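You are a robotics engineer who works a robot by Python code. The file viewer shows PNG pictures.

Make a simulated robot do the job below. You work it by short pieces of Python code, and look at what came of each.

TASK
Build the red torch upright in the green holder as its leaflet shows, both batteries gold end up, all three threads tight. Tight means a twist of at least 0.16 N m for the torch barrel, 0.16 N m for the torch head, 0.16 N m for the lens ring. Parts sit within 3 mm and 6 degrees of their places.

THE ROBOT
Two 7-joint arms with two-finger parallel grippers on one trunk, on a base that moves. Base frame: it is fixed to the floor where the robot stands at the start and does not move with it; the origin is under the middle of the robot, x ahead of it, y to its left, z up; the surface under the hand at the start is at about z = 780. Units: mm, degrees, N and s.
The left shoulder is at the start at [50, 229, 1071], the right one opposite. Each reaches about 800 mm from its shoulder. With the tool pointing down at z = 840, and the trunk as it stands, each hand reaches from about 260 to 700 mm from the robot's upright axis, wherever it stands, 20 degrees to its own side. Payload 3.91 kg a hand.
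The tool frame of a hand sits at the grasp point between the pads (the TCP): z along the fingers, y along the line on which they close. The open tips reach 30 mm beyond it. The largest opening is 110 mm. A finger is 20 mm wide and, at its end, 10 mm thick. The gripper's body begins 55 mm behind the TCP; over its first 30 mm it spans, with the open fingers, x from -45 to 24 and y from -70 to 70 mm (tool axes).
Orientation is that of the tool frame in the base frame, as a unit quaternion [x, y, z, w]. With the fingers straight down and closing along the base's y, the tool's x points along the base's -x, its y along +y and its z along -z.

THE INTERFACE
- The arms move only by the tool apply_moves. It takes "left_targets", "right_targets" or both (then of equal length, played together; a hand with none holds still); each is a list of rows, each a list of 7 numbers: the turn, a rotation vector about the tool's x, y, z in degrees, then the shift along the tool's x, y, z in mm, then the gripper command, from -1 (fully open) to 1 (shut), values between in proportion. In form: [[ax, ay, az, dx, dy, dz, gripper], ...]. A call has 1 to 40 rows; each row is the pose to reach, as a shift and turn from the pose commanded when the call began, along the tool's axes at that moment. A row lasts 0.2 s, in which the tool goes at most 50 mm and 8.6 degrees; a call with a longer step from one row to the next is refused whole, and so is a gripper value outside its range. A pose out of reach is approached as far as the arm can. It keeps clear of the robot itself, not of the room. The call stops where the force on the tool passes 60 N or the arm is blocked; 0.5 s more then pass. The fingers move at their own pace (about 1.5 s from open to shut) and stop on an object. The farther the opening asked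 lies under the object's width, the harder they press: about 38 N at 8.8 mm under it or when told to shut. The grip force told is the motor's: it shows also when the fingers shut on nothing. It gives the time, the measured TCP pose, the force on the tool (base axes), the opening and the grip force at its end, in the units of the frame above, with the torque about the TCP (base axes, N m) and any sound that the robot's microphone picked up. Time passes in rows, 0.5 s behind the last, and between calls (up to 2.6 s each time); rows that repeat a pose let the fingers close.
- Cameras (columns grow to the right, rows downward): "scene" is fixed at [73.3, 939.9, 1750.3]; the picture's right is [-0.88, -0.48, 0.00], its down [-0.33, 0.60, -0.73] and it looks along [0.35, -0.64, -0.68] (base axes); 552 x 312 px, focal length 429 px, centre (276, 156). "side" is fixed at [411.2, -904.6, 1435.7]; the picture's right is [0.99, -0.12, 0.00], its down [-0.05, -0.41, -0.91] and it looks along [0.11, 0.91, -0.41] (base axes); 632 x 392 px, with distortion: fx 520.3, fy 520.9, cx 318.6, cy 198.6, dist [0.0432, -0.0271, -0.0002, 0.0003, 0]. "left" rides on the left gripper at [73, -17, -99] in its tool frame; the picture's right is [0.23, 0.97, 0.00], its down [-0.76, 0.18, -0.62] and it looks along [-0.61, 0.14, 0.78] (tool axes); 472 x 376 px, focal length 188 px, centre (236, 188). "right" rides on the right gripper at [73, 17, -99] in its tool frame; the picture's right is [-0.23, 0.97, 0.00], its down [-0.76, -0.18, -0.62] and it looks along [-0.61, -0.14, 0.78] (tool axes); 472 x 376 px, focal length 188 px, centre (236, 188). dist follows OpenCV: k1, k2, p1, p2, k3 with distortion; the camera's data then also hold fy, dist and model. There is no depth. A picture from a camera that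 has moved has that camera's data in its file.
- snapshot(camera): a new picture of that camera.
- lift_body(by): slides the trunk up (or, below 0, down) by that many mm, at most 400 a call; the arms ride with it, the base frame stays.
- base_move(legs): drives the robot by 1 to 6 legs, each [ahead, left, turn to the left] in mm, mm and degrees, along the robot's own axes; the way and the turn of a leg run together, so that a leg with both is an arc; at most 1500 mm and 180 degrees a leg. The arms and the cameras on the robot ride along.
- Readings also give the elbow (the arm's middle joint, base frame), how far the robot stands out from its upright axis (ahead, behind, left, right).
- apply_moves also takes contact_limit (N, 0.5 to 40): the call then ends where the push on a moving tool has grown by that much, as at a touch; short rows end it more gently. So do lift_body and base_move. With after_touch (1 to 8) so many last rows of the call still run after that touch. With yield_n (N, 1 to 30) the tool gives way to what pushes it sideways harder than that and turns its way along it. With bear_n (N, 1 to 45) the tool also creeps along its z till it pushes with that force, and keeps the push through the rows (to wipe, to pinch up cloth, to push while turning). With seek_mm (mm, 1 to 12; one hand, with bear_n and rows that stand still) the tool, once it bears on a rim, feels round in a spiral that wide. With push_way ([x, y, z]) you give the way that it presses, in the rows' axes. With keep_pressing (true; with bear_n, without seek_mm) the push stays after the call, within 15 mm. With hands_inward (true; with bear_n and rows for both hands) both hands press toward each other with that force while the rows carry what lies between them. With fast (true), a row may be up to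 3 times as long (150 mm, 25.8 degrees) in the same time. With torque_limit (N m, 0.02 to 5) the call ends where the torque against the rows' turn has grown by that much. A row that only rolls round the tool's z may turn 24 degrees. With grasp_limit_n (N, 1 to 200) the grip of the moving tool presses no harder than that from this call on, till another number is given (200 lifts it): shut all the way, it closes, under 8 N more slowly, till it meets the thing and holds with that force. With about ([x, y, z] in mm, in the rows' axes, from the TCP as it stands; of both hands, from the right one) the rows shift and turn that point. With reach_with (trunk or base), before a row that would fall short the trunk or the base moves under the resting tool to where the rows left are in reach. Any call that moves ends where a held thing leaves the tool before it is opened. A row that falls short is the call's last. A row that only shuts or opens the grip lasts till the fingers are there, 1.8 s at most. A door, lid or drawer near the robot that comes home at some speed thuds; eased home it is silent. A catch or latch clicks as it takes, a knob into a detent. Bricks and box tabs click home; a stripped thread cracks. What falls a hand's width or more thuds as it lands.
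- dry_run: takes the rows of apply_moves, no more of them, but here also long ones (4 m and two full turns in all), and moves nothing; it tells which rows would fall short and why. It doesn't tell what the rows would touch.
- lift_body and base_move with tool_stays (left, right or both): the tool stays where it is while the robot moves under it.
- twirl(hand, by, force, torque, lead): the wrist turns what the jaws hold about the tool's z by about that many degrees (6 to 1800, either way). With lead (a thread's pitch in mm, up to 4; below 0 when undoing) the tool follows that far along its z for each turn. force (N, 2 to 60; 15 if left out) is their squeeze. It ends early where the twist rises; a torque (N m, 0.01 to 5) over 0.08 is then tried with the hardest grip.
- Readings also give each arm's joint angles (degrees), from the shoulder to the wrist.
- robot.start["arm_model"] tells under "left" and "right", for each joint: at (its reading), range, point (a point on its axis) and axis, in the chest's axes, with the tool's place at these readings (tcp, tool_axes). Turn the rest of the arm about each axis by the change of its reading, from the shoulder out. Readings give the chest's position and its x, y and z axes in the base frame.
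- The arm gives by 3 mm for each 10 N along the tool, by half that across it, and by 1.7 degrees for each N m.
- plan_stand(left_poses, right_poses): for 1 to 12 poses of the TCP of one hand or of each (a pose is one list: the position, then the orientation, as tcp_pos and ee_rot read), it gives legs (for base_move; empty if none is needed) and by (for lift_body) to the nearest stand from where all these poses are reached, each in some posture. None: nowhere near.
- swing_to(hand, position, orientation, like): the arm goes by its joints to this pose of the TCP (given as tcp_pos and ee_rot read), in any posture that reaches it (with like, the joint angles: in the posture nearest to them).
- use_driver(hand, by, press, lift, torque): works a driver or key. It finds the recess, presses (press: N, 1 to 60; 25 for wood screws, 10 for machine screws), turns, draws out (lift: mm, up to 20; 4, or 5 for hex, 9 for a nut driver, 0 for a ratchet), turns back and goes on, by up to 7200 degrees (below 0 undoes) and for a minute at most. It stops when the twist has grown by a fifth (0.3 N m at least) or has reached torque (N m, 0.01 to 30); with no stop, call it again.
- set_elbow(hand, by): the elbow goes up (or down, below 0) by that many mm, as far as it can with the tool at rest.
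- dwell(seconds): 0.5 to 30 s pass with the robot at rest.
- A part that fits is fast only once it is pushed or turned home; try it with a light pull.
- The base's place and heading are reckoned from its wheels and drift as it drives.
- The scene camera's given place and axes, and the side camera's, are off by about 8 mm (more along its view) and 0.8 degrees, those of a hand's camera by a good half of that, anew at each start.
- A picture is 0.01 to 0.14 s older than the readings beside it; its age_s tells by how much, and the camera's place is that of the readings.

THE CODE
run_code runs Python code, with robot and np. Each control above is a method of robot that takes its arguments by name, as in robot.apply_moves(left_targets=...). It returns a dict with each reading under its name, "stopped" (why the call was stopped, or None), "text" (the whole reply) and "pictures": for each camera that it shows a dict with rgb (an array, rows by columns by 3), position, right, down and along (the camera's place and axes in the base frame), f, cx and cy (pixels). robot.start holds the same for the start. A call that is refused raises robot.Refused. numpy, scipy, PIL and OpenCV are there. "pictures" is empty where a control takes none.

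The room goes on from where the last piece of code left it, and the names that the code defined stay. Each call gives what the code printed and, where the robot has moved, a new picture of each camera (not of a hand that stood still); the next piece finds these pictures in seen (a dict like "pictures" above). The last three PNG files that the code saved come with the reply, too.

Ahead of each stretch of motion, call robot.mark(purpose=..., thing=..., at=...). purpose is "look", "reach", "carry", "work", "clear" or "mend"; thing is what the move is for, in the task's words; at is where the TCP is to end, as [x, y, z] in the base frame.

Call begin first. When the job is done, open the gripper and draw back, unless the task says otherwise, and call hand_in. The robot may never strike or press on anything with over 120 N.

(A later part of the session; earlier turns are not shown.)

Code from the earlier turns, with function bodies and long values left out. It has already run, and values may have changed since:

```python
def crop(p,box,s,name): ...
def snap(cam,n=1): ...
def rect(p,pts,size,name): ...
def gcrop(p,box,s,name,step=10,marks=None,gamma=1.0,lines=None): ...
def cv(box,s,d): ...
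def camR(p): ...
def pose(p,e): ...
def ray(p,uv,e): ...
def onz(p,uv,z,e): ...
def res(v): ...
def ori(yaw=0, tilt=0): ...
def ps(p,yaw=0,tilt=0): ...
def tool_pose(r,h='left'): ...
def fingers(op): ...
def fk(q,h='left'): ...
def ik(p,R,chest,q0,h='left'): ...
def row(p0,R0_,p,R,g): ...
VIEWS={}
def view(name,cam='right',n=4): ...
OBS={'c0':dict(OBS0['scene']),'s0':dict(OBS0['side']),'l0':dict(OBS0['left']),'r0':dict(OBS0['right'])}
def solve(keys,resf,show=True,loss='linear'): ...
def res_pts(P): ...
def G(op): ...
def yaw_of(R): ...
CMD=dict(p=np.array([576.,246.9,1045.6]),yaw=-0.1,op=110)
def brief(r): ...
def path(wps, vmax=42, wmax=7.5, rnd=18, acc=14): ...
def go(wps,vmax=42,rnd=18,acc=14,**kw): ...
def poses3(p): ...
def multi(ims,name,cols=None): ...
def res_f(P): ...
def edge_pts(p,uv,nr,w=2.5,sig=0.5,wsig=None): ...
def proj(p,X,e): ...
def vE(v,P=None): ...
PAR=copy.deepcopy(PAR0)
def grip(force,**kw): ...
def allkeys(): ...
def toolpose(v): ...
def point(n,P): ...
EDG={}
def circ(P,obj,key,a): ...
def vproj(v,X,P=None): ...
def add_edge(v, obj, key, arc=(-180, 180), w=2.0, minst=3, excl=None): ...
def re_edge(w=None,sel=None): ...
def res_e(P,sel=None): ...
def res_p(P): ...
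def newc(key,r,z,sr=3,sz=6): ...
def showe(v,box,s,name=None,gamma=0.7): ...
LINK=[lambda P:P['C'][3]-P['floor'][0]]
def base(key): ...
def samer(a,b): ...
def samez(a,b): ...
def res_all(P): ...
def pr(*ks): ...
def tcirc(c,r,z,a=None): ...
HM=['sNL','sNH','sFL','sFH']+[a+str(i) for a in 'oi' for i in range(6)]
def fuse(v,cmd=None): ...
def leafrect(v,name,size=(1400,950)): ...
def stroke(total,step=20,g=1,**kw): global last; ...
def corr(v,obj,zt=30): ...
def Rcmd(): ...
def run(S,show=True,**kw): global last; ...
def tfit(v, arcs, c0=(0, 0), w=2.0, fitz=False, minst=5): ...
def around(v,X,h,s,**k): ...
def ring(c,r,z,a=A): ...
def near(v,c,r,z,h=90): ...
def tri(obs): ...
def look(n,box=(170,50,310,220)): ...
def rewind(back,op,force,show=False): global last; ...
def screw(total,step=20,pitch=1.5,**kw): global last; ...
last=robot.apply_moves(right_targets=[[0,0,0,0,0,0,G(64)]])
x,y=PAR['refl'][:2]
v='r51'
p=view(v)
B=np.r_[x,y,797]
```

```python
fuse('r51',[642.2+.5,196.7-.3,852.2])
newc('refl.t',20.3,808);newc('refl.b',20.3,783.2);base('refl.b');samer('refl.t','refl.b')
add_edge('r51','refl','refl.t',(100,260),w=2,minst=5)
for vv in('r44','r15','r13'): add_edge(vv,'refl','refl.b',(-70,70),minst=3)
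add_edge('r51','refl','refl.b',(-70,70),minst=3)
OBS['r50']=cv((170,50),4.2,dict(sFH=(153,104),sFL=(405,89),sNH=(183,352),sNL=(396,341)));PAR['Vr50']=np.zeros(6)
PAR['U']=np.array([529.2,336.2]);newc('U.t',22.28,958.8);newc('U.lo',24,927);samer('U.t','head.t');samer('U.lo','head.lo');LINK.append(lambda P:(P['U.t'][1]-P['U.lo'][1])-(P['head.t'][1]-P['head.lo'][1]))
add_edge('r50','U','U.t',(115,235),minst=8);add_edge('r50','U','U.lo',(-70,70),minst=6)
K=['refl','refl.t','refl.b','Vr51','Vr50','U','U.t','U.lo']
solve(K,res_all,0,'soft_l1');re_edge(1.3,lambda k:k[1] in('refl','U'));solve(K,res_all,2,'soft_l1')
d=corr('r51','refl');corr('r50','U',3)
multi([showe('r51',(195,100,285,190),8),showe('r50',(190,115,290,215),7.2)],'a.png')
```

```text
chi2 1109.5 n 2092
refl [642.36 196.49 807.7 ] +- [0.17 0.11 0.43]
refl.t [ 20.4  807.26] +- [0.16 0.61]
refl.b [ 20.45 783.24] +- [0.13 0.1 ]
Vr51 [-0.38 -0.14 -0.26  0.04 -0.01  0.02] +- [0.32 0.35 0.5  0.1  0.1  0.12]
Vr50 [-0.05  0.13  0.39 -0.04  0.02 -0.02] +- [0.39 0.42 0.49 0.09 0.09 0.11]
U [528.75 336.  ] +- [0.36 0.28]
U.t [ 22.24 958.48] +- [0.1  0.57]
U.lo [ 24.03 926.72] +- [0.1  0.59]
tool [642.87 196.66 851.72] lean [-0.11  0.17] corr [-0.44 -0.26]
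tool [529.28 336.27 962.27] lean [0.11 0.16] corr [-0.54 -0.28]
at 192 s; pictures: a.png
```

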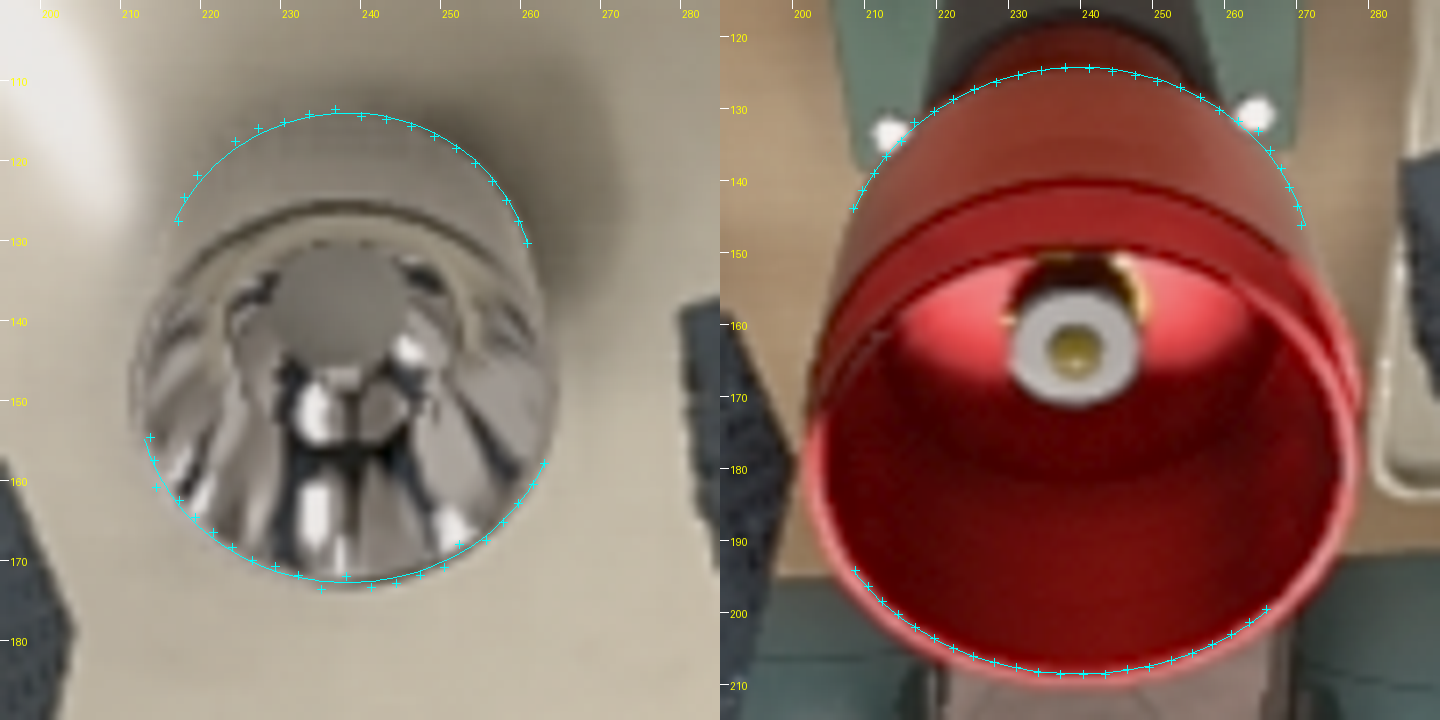

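```python
del EDG[('r50','U','U.t')]
PAR['U'][:]=[529.1,336.1]
CMD['p']=CMD['p']+[0.6,-0.2,-1.1]
x,y=CMD['p'][:2]+d*0.7
go([(x,y,831.3,-110,54)],vmax=12,acc=7)
grip(10)
p=view('r52');poses3(p);fuse('r52',CMD['p'])
zt=np.mean([831.3,p['tcp'][2],p['pos0'][2]-99]);print(zt)
RA=[(20.4,zt-807.5,120,230),(20.4,zt-783.2,-70,70)]
cr,L,_=tfit('r52',RA,minst=3)
ims=[gcrop(p,(190,110,290,210),7,None,gamma=0.7,lines=L)]
if 38<last['right_opening']<43:
    robot.mark(purpose='carry',thing='reflector',at=[529.1,336.1,992])
    tx,ty=529.2,336.1
    go([(x,y,930,-110,0),(590,262,1032,-100,0),(tx,ty,1036,-90,0),(tx,ty,1017,-90,0)],rnd=12)
    v='r53';p=view(v);poses3(p);fuse(v,CMD['p']);PAR['V'+v]=np.zeros(6);view('s53','side',8);view('l53','left')
    cr,L1,_=tfit(v,RA)
    gcrop(p,(170,50,310,210),7,'a.png',gamma=0.7,marks=vproj(v,np.array([point(n,PAR) for n in HM])),lines=L1+[near(v,PAR['U'],21.3,959.4),near(v,PAR['U'],24,927.3)])
    ims.append(gcrop(VIEWS['l53'],(15,85,100,160),8,None,gamma=0.6))
multi(ims,'b.png')
```

```text
3 rows
t 193.4 stopped: None | tcp [642.6 195.  832.6] yaw -109.5 lean [-0.29  0.21] F [0.0, -0.1, -0.4] M [0.0, -0.01, -0.02] open 54.8 grip 0.1 q [91.0, 25.5, -100.4, 90.6, -88.9, 80.1, -5.7] chest [160.3, 282.6, 1072.5]
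    right joints allow a turn about the tool's z of: [180.0, -160.0]
1 rows
t 194.5 stopped: None | tcp [642.4 194.9 833.1] yaw -109.5 lean [-0.29  0.21] F [0.3, 0.1, -1.0] M [0.01, 0.01, 0.0] open 41.2 grip 6.4 q [91.1, 25.5, -100.3, 90.6, -88.9, 80.1, -5.7] chest [160.3, 282.6, 1072.5]
    right_mean force: [-0.23, -0.07, 0.06]
    right joints allow a turn about the tool's z of: [180.0, -160.0]
cmd [642.49 196.31 831.3 ] -110.0 | tcp [642.4 194.9 833.1] -109.54 | cam [642.04 195.84 832.39] -109.60 [-0.26  0.18] | fk [ 481.18  -84.85 -239.02]
832.2666666666668
tool-frame centre [-0.05  0.45 -0.  ] rms px 0.56 n 41
11 rows
t 197.1 stopped: None | tcp [ 529.3  335.6 1018.9] yaw -89.8 lean [-0.16  0.16] F [0.0, 0.2, 0.0] M [-0.04, 0.01, -0.01] open 41.2 grip 6.9 q [109.4, 6.5, -85.6, 93.5, -70.1, 95.0, -1.6] chest [161.3, 283.6, 1070.3]
    right joints allow a turn about the tool's z of: [220.0, -170.0]
cmd [ 529.2  336.1 1017. ] -90.0 | tcp [ 529.3  335.6 1018.9] -89.84 | cam [ 528.54  336.16 1019.06] -89.85 [-0.21  0.24] | fk [367.43  53.9  -51.95]
tool-frame centre [ 0.27  0.24 -0.  ] rms px 0.68 n 41
at 197 s; pictures: scene, right, side, a.png, b.png
```

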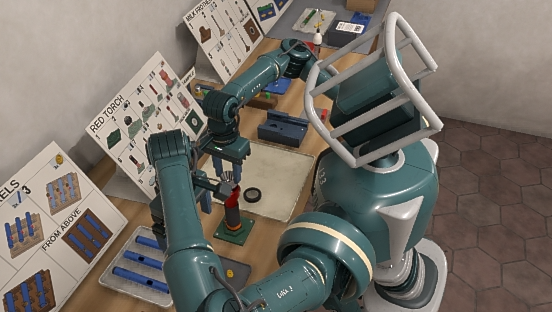

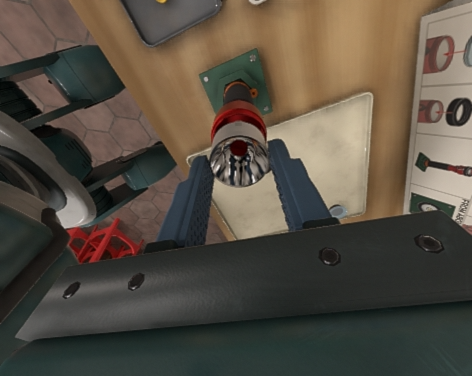

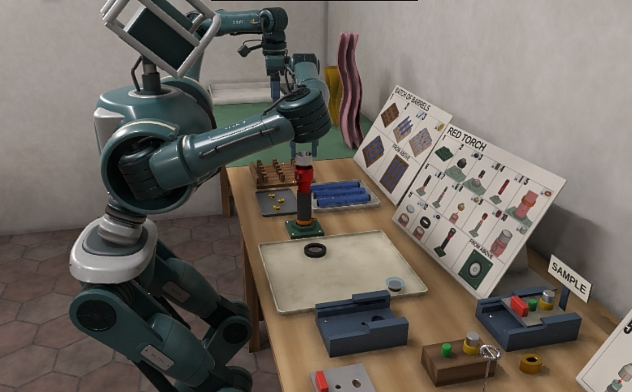

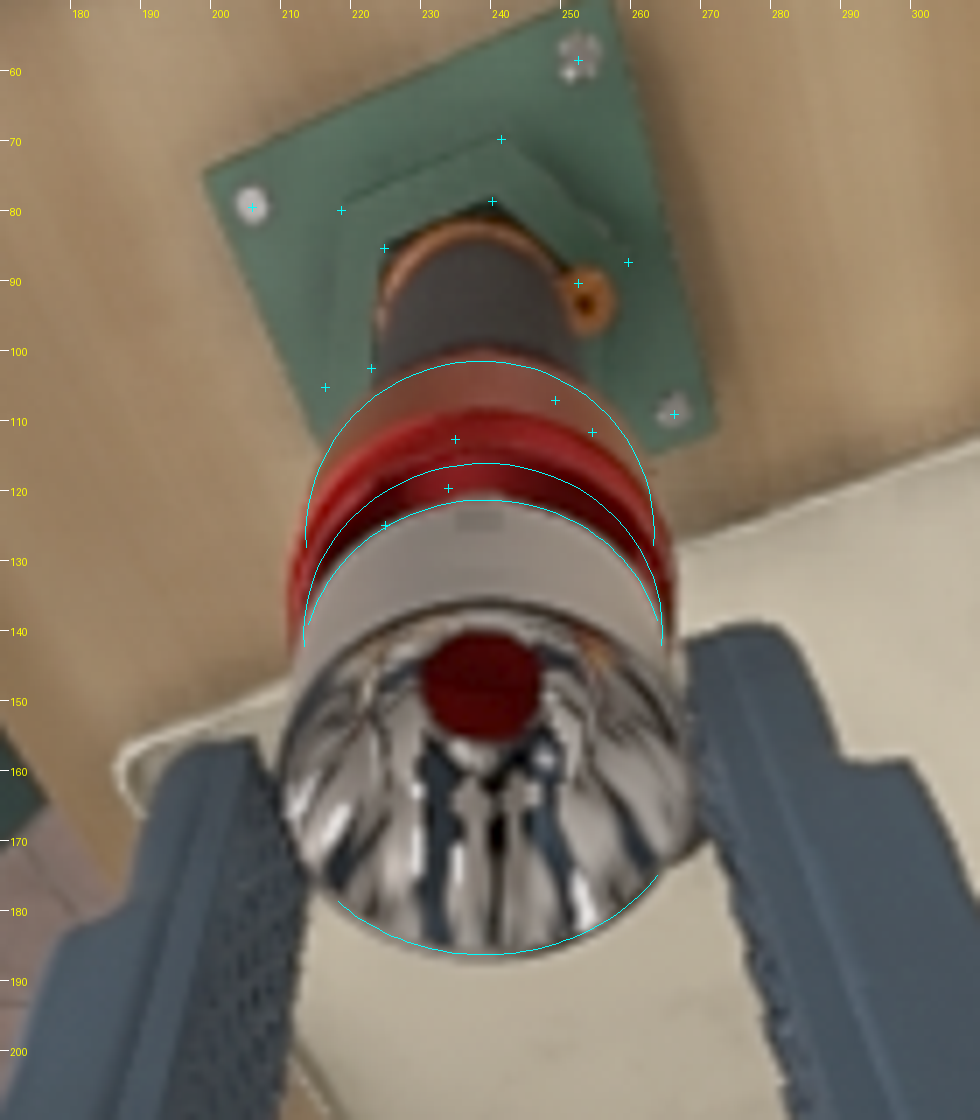

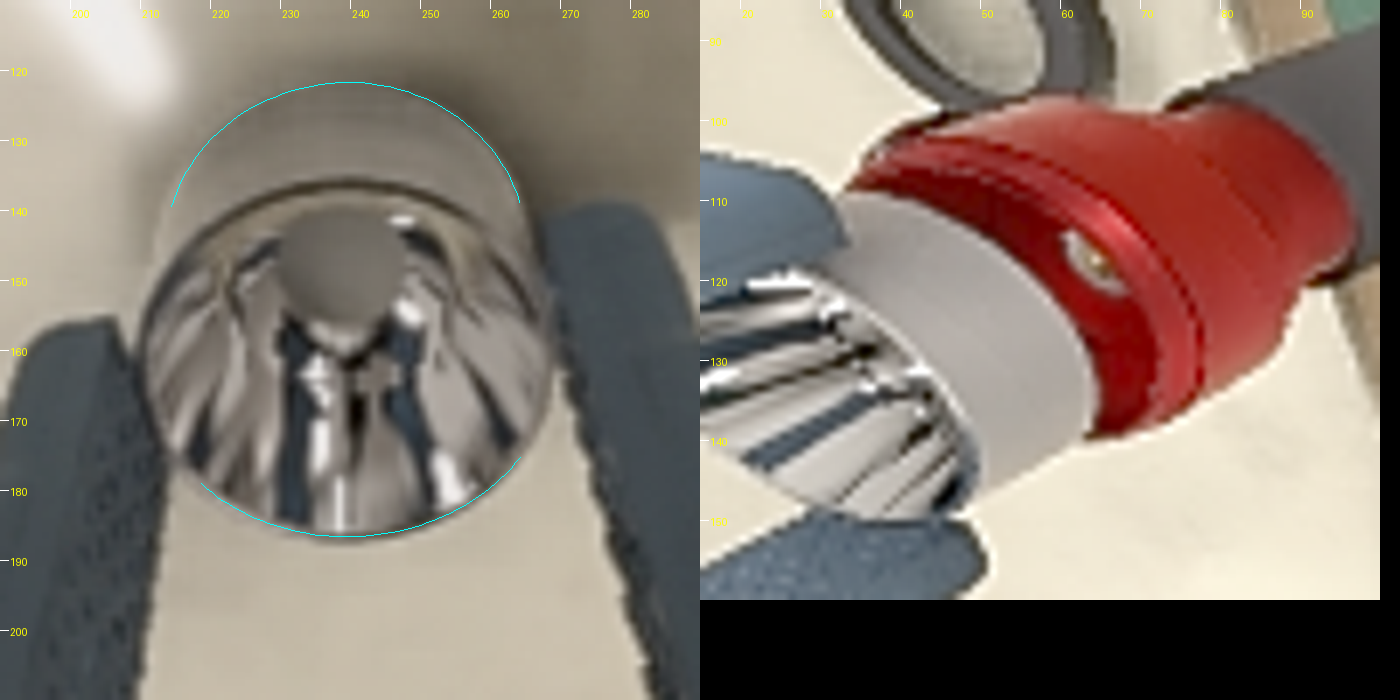

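```python
v='r53';fuse(v)
OBS[v]=cv((170,50),7,dict(sNH=(252,205),sFH=(579,57),sFL=(673,411)))
s=solve(['V'+v],res_all,2,'soft_l1')
d=corr(v,'U',55);t,R=toolpose(v)
cU,_,_=tfit(v,[(24,t[2]-927.3,-65,65),(21.3,t[2]-959.4,-55,55)],w=2)
d2=R.apply([cU[0]-0.1,cU[1]-0.1,0])[:2];print(d,d2)
CMD.update(p=np.array([t[0],t[1],1018.6]),yaw=-89.85,lean=(-0.15,0.17))
x,y=t[:2]+np.clip((d+d2)/2,-1.2,1.2)+np.radians([-0.15,0.17])*50;print(x,y)
S=[[x,y,z,-90,0] for z in (1015,1012,1009.5,1007,1004.5,1001.5,998,995,993,991.8)]
run(S,contact_limit=3)
p=view('r54');poses3(p);fuse('r54',CMD['p']);view('s54','side',8);view('l54','left')
multi([gcrop(p,(190,100,290,200),7,None,gamma=0.7),gcrop(VIEWS['l54'],(15,85,100,160),8,None,gamma=0.6)],'b.png')
```

```text
chi2 1138.7 n 2082
Vr53 [ 0.04  0.13  0.05 -0.05  0.01  0.01] +- [0.42 0.44 0.47 0.08 0.09 0.11]
tool [ 528.94  335.67 1019.08] lean [-0.2   0.19] corr [0.35 0.25]
tool-frame centre [0.68 1.07 0.  ] rms px 0.45 n 39
[0.35 0.25] [0.97 0.58]
529.4733577026842 336.2345104292211
10 rows
t 199.5 stopped: None | tcp [529.1 337.1 992.1] yaw -89.9 lean [-0.08 -0.24] F [0.5, 0.5, -0.5] M [0.01, 0.03, -0.01] open 41.2 grip 6.4 q [107.1, 6.4, -87.8, 95.3, -72.7, 92.7, -0.6] chest [161.2, 283.6, 1070.3]
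    right joints allow a turn about the tool's z of: [220.0, -170.0]
cmd [529.47 336.23 991.8 ] -90.0 | tcp [529.1 337.1 992.1] -89.92 | cam [529.61 338.02 991.04] -89.74 [ 0.05 -0.12] | fk [367.58  54.76 -79.46]
at 200 s; pictures: scene, right, side, b.png
```

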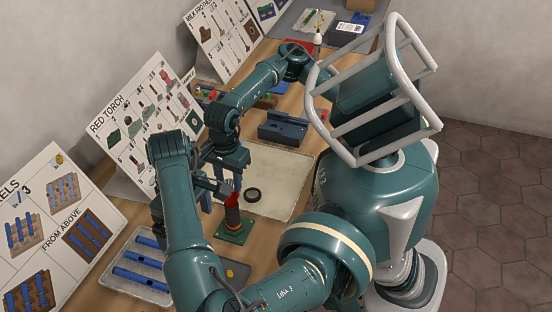

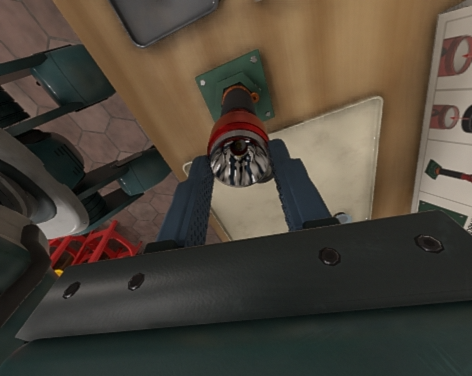

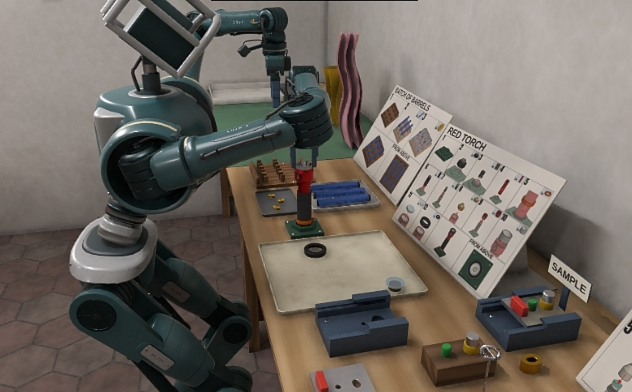

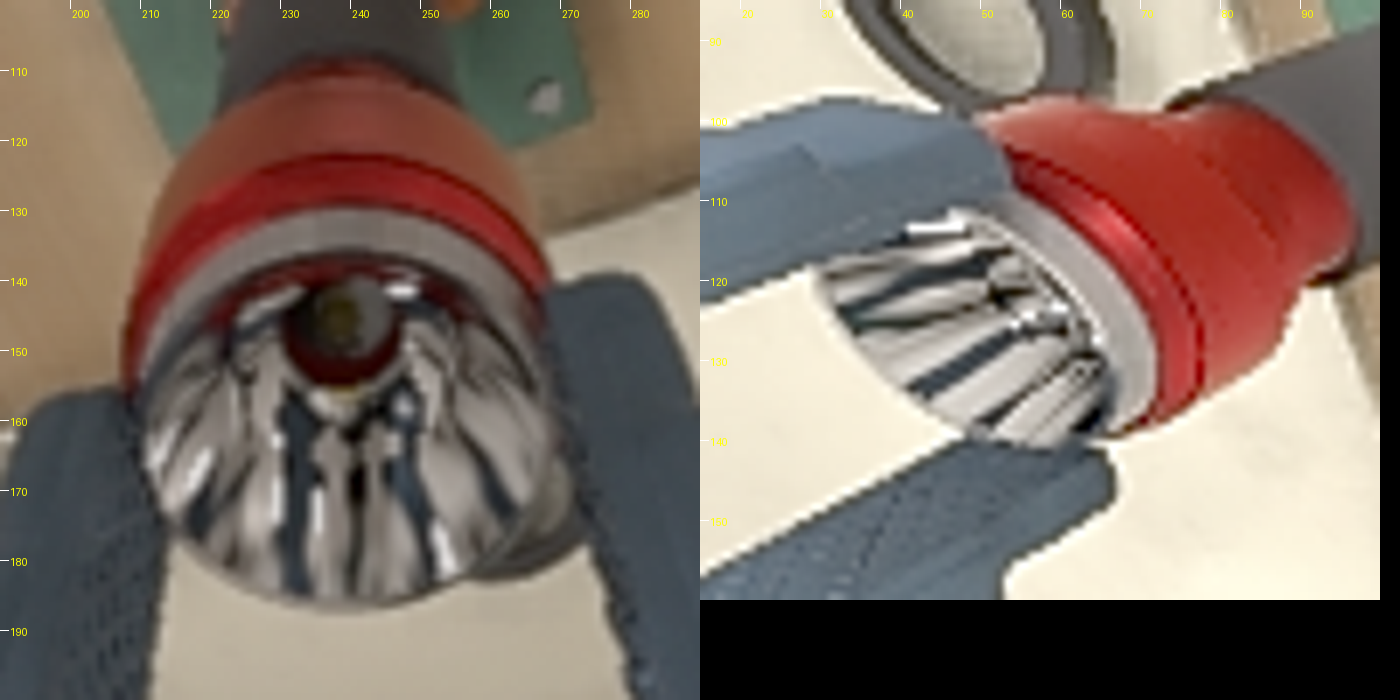

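```python
robot.mark(purpose='clear',thing='reflector',at=[x,y,1010])
run([[x,y,991.8,-90,54]])
p=view('r55');fuse('r55',CMD['p']);view('s55','side',8);view('l55','left')
multi([gcrop(p,(190,100,290,200),7,None,gamma=0.7),gcrop(VIEWS['l55'],(15,85,100,160),8,None,gamma=0.6)],'b.png')
B=np.r_[PAR['lens'][:2],792];pr('lens','lens.t')
multi([around(vv,B,h,480/(2*h),gamma=0.8) for vv,h in(('s0',14),('r8',34),('r19',50),('r20',62),('r37',28),('r2',22))],'a.png',3)
multi([gcrop(VIEWS['r37'],(330,130,472,230),6,None,step=0).rotate(180),gcrop(VIEWS['r53'],(405,10,472,140),6,None,step=0).rotate(90,expand=True)],'c.png')
```

```text
1 rows
t 200.1 stopped: None | tcp [529.1 337.1 992. ] yaw -89.9 lean [-0.08 -0.24] F [-0.4, 0.0, 0.0] M [-0.04, 0.02, 0.02] open 54.3 grip 0.0 q [107.1, 6.4, -87.8, 95.3, -72.7, 92.7, -0.6] chest [161.2, 283.6, 1070.3]
    right_mean force: [-0.14, 0.09, -0.38]
    right joints allow a turn about the tool's z of: [220.0, -170.0]
lens [699.86  35.72 796.41]
lens.t [ 21.8  794.67]
at 200 s; pictures: scene, right, side, b.png, a.png, c.png
```

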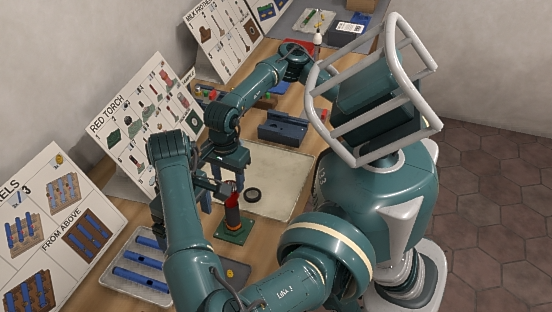

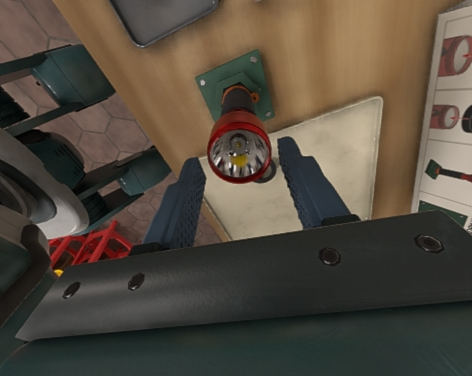

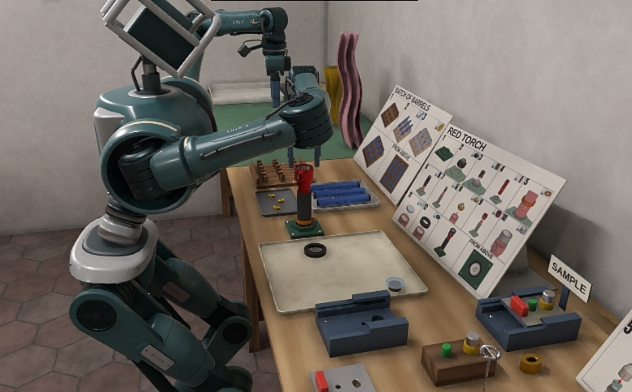

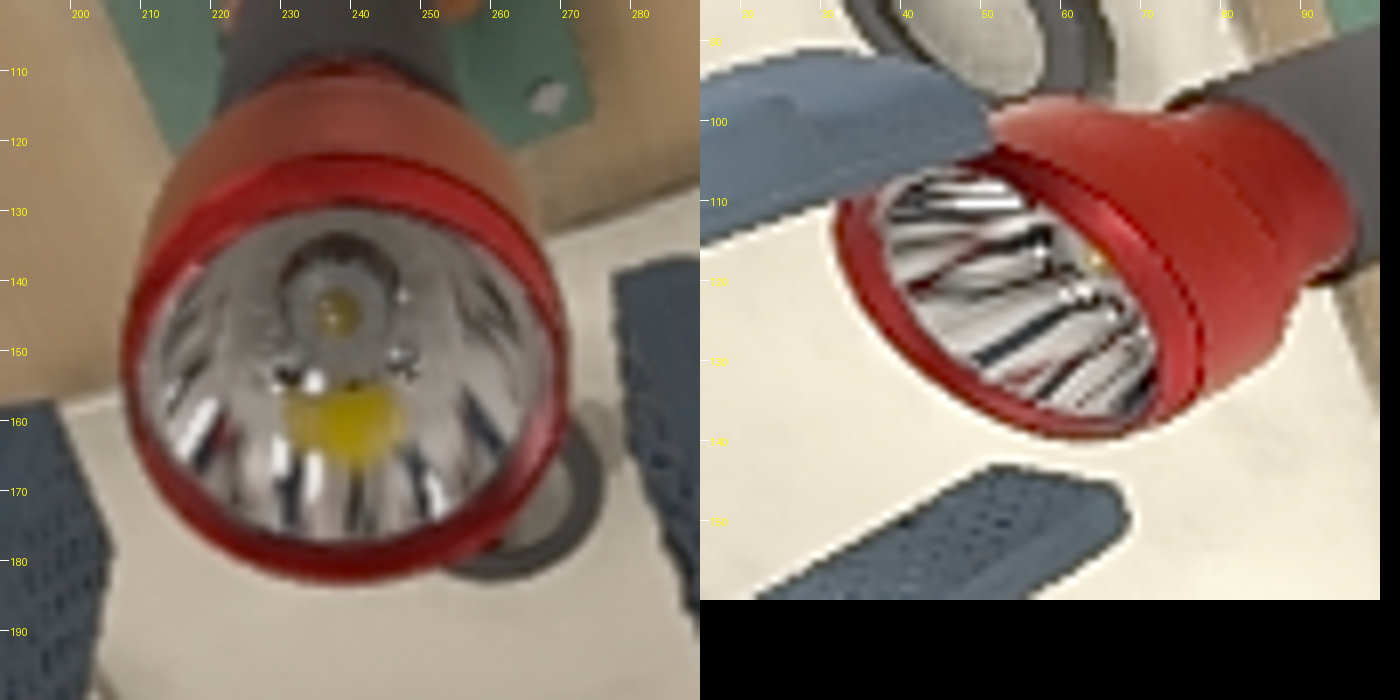

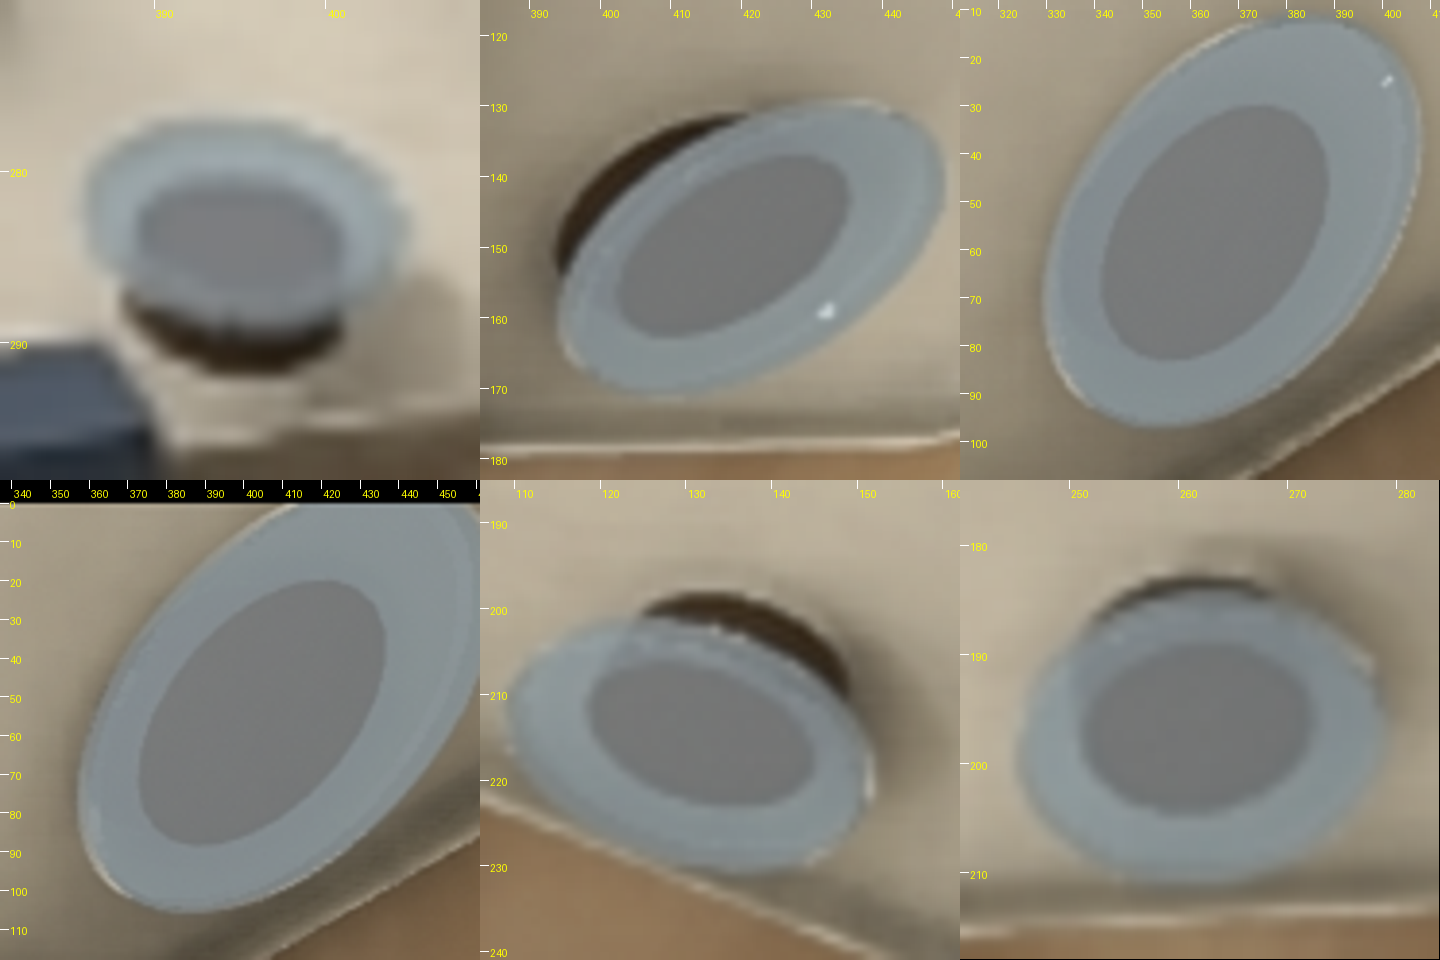

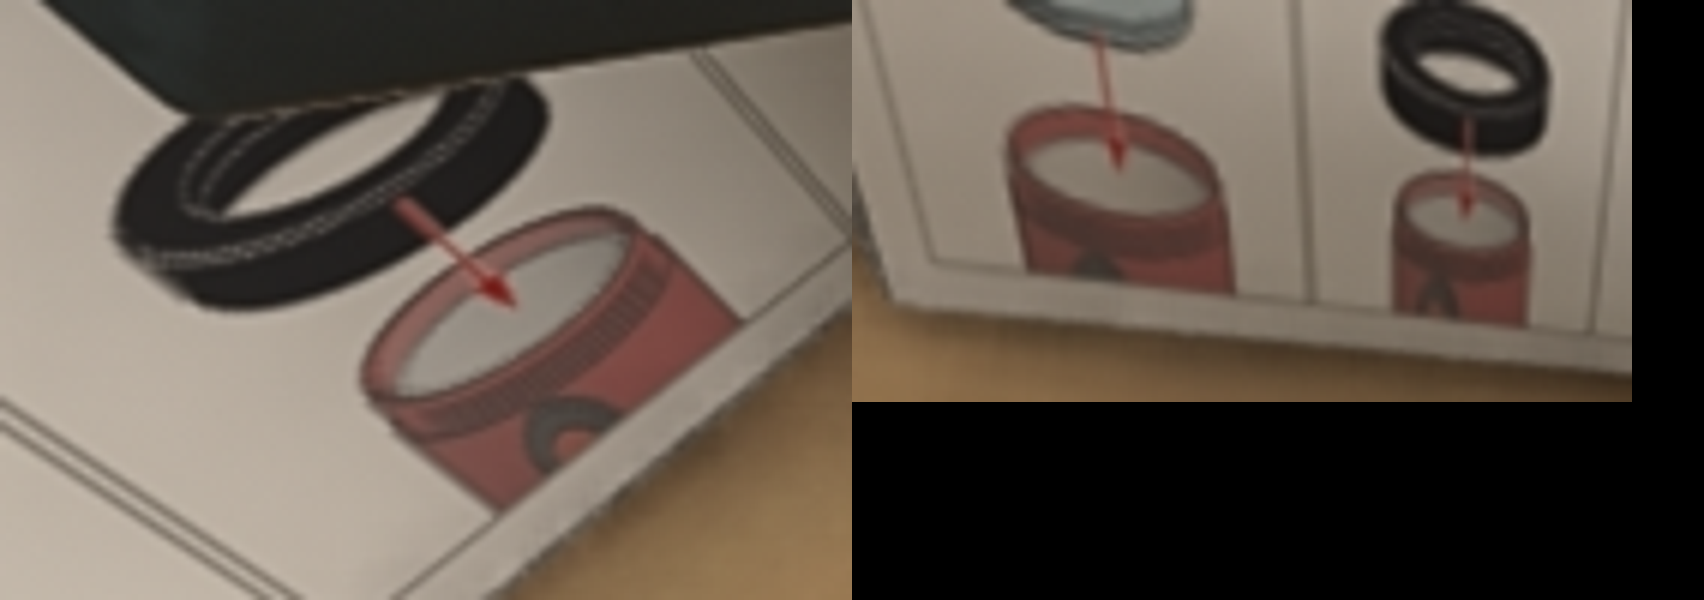

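```python
for k in list(EDG):
    if k[1]=='lens': del EDG[k]
PAR['Vr20']=np.zeros(6)
add_edge('r20','batA','batA.b',(-70,70));add_edge('r20','oring','oring.b',(-60,60));add_edge('r20','oring','oring.ib',(120,240))
newc('lens.t',20.6,797);newc('lens.b',20.6,793.5);samer('lens.t','lens.b');newc('lens.p',14,793.3);newc('lens.pb',14,783.2);base('lens.pb')
for vv in('r2','r8','r19','r20','r37'): add_edge(vv,'lens','lens.p',(-180,180),w=3,minst=3)
for vv in('r8','r37','r2'): add_edge(vv,'lens','lens.pb',(-45,45),w=2.5,minst=10)
K=['lens','lens.t','lens.b','lens.p','lens.pb','Vr20','Vr37']
solve(K,res_all,0,'soft_l1');re_edge(1.5,lambda k:k[1]=='lens')
for vv in('r2','r8','r19','r20','r37'): add_edge(vv,'lens','lens.t',(105,255),w=2.5,minst=4)
for vv in('r19','r20','r8','r37'): add_edge(vv,'lens','lens.b',(-70,70),w=2.5,minst=4)
solve(K,res_all,2,'soft_l1')
x0,y0=CMD['p'][:2];x,y=PAR['lens'][:2]
robot.mark(purpose='reach',thing='lens',at=[x,y,825])
go([(x0,y0,1022,-90,54),(590,230,1000,-90,56),(x,y,890,-90,56),(x,y,842,-90,56)],rnd=12)
v='r56';p=view(v);poses3(p);fuse(v,CMD['p']);PAR['V'+v]=np.zeros(6);view('s56','side',8);view('l56','left')
add_edge(v,'lens','lens.p',(-180,180),w=3,minst=3);add_edge(v,'lens','lens.t',(105,255),w=2.5,minst=4);add_edge(v,'lens','lens.b',(-70,70),w=2.5,minst=4)
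solve(K+['V'+v],res_all,2,'soft_l1')
d=corr(v,'lens',40)
multi([showe(v,(190,100,290,200),7),showe('r19',(320,5,420,105),7)],'a.png')
```

```text
chi2 1532.0 n 2445
lens [699.93  35.07 796.11] +- [0.06 0.05 0.46]
lens.t [ 20.63 798.29] +- [0.09 0.14]
lens.b [ 20.86 794.7 ] +- [0.06 0.13]
lens.p [ 13.42 794.19] +- [0.02 0.1 ]
lens.pb [ 14.63 783.26] +- [0.15 0.1 ]
Vr20 [-0.09 -0.09  0.51  0.05  0.02 -0.12] +- [0.15 0.2  0.08 0.09 0.06 0.05]
Vr37 [-0.42 -0.15 -1.1   0.14  0.09 -0.21] +- [0.29 0.32 0.28 0.1  0.09 0.06]
13 rows
t 203.1 stopped: None | tcp [698.4  36.2 841.5] yaw -89.8 lean [ 0.   -0.32] F [0.2, -0.3, -0.3] M [0.02, 0.01, -0.02] open 54.3 grip 0.1 q [91.3, 41.4, -98.4, 81.0, -88.1, 82.9, -50.9] chest [160.7, 281.3, 1067.3]
    right joints allow a turn about the tool's z of: [220.0, -120.0]
cmd [699.93  35.07 842.  ] -90.0 | tcp [698.4  36.2 841.5] -89.76 | cam [699.06  35.62 842.32] -89.87 [ 0.11 -0.2 ] | fk [ 538.42 -246.71 -224.72]
chi2 1597.5 n 2524
lens [699.92  35.07 796.12] +- [0.06 0.05 0.45]
lens.t [ 20.66 798.27] +- [0.08 0.14]
lens.b [ 20.86 794.72] +- [0.06 0.13]
lens.p [ 13.41 794.18] +- [0.02 0.1 ]
lens.pb [ 14.63 783.26] +- [0.15 0.1 ]
Vr20 [-0.09 -0.09  0.51  0.05  0.02 -0.12] +- [0.15 0.2  0.08 0.09 0.06 0.05]
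Vr37 [-0.42 -0.14 -1.11  0.14  0.09 -0.2 ] +- [0.29 0.32 0.28 0.1  0.09 0.06]
Vr56 [ 0.25  0.34  0.06 -0.07  0.07  0.03] +- [0.29 0.3  0.28 0.11 0.11 0.12]
tool [699.4   35.15 842.2 ] lean [ 0.16 -0.28] corr [0.41 0.12]
at 203 s; pictures: scene, right, side, a.png
```

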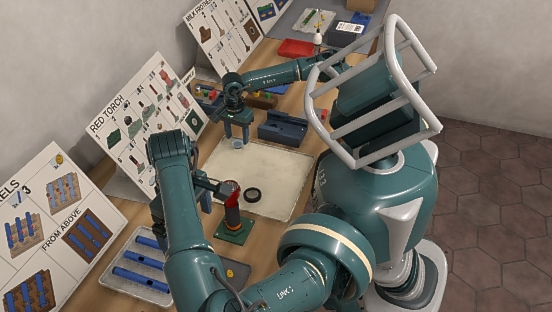

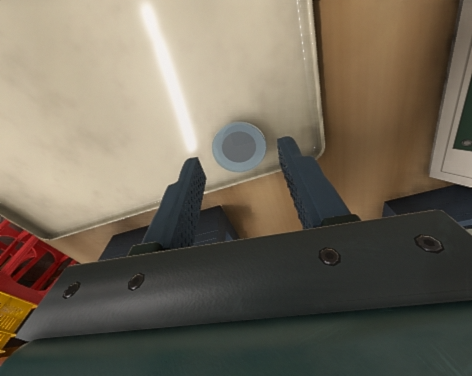

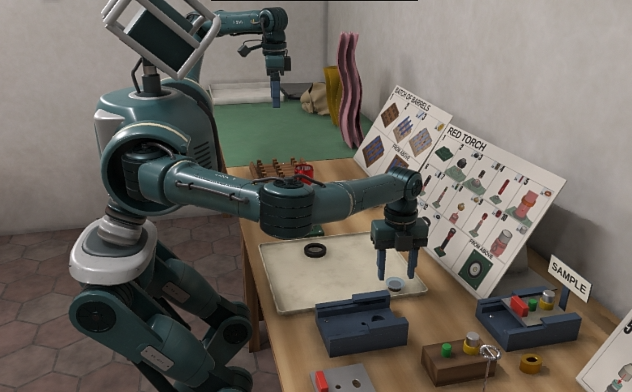

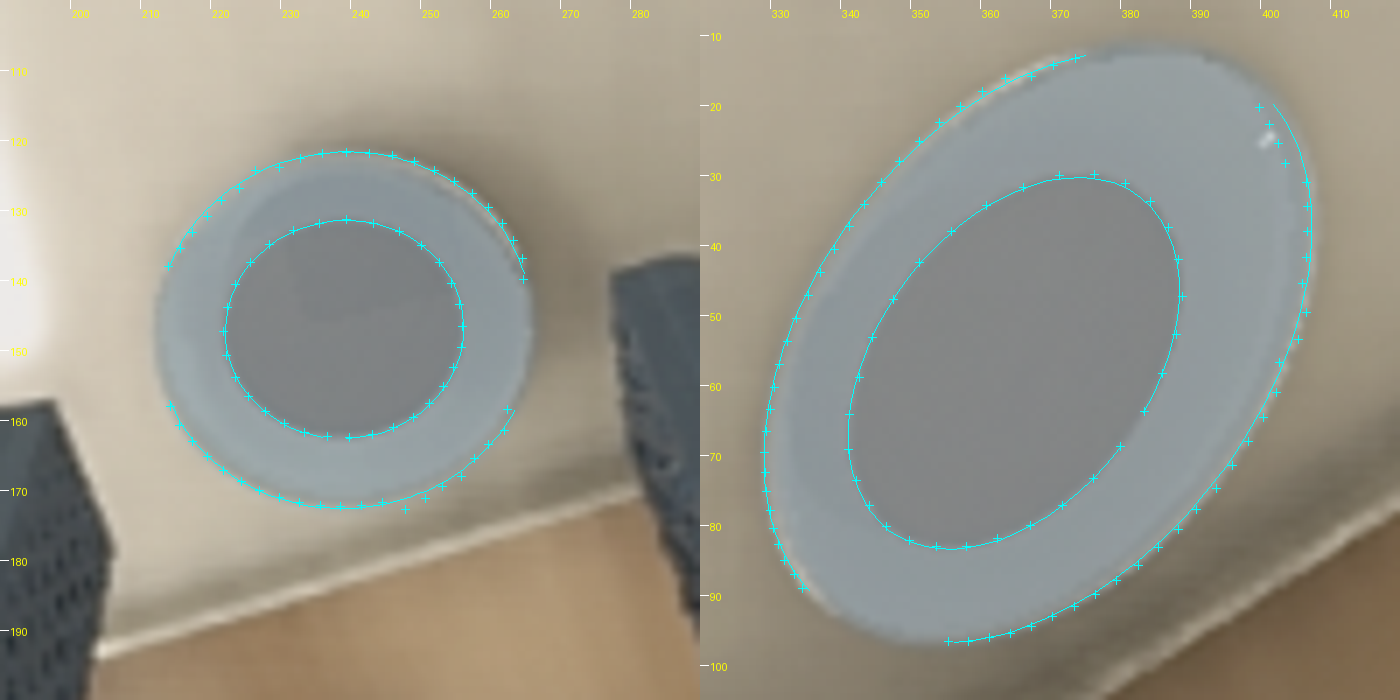

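```python
x,y=CMD['p'][:2]+d*0.5
go([(x,y,825.0,-90,52)],vmax=10,acc=6)
grip(8)
p=view('r57');poses3(p);fuse('r57',CMD['p']);view('s57','side',8)
zt=np.mean([825,p['tcp'][2],p['pos0'][2]-99]);print(zt)
cp,L0,_=tfit('r57',[(13.41,zt-794.2,-180,175)],minst=3,fitz=True)
LA=[(20.7,zt-798.3,120,230),(20.85,zt-794.7,-70,70)]
cl,L,_=tfit('r57',LA,minst=3)
multi([gcrop(p,(190,110,290,210),7,None,gamma=0.7,lines=L+L0),around('s57',np.r_[x,y,800],20,17)],'a.png')
```

```text
3 rows
t 204.2 stopped: None | tcp [699.5  34.3 825.4] yaw -89.8 lean [ 0.   -0.16] F [-0.7, -0.3, 0.3] M [0.05, 0.01, -0.01] open 51.3 grip 0.0 q [89.6, 41.1, -98.8, 80.6, -89.0, 81.1, -50.9] chest [160.7, 281.3, 1067.2]
    right joints allow a turn about the tool's z of: [220.0, -120.0]
1 rows
t 205.4 stopped: None | tcp [699.5  34.3 825.6] yaw -89.8 lean [ 0.   -0.16] F [-0.4, 0.1, -0.2] M [0.0, 0.02, 0.01] open 40.5 grip 8.6 q [89.6, 41.1, -98.8, 80.6, -89.0, 81.1, -50.9] chest [160.7, 281.3, 1067.2]
    right_mean force: [-0.08, -0.14, 0.24]
    right joints allow a turn about the tool's z of: [220.0, -120.0]
cmd [700.13  35.13 825.  ] -90.0 | tcp [699.5  34.3 825.6] -89.76 | cam [698.44  35.94 824.65] -89.86 [-0.03 -0.19] | fk [ 538.39 -245.72 -241.29]
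825.0
tool-frame centre [-0.66  0.35  0.91] rms px 0.09 n 59
tool-frame centre [-0.62  0.49  0.  ] rms px 0.40 n 41
at 205 s; pictures: scene, right, side, a.png
```

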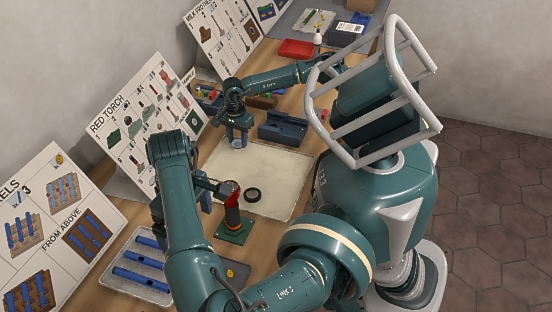

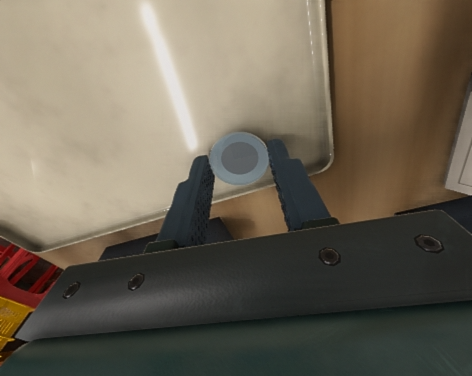

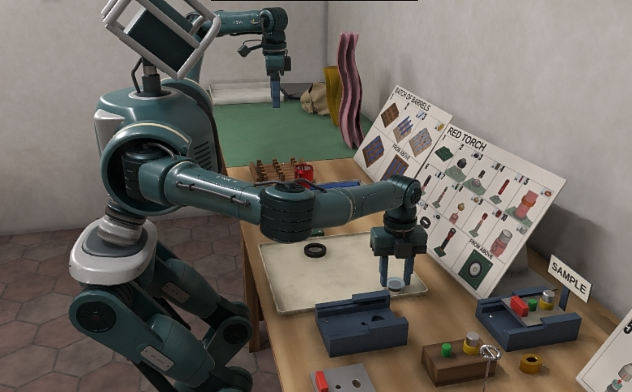

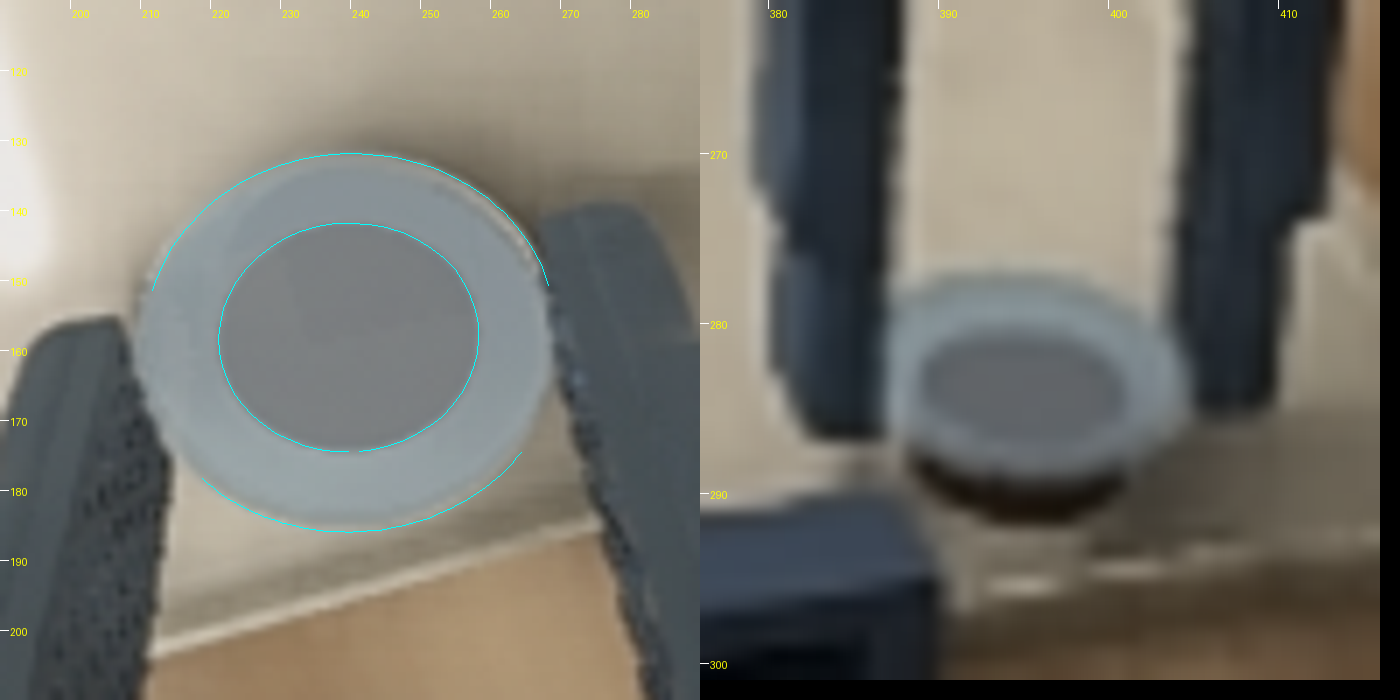

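```python
robot.mark(purpose='carry',thing='lens',at=[529.1,336.1,990])
off=ori(-40).apply([-0.4,0,0])[:2]
tx,ty=np.array([529.3,335.9])-off
go([(x,y,880,-90,0),(590,230,1015,-55,0),(tx,ty,1020,-40,0),(tx,ty,999,-40,0)],rnd=12,acc=12,vmax=38)
v='r58';p=view(v);poses3(p);fuse(v,CMD['p']);PAR['V'+v]=np.zeros(6);view('s58','side',8);view('l58','left')
cl,L1,_=tfit(v,LA)
gcrop(p,(170,50,310,210),7,'a.png',gamma=0.7,marks=vproj(v,np.array([point(n,PAR) for n in HM])),lines=L1+[near(v,PAR['U'],21.3,959.4),near(v,PAR['U'],24,927.3)])
multi([gcrop(VIEWS['l58'],(15,85,100,160),8,None,gamma=0.6),gcrop(VIEWS['s58'],(280,145,330,195),12,None,gamma=0.6)],'b.png')
```

```text
15 rows
t 208.8 stopped: None | tcp [527.9 336.  999. ] yaw -39.8 lean [-0.19 -0.18] F [0.8, -0.2, 0.6] M [0.0, -0.01, -0.06] open 40.5 grip 8.7 q [106.6, 6.3, -85.5, 94.7, -72.8, 94.9, -50.5] chest [161.5, 282.2, 1068.0]
    right joints allow a turn about the tool's z of: [270.0, -120.0]
cmd [528.99 336.16 999.  ] -40.0 | tcp [527.9 336.  999. ] -39.77 | cam [527.41 336.05 999.75] -39.75 [-0.14 -0.06] | fk [366.67  54.77 -69.19]
tool-frame centre [-0.11 -0.04  0.  ] rms px 0.30 n 41
at 209 s; pictures: scene, right, side, a.png, b.png
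```

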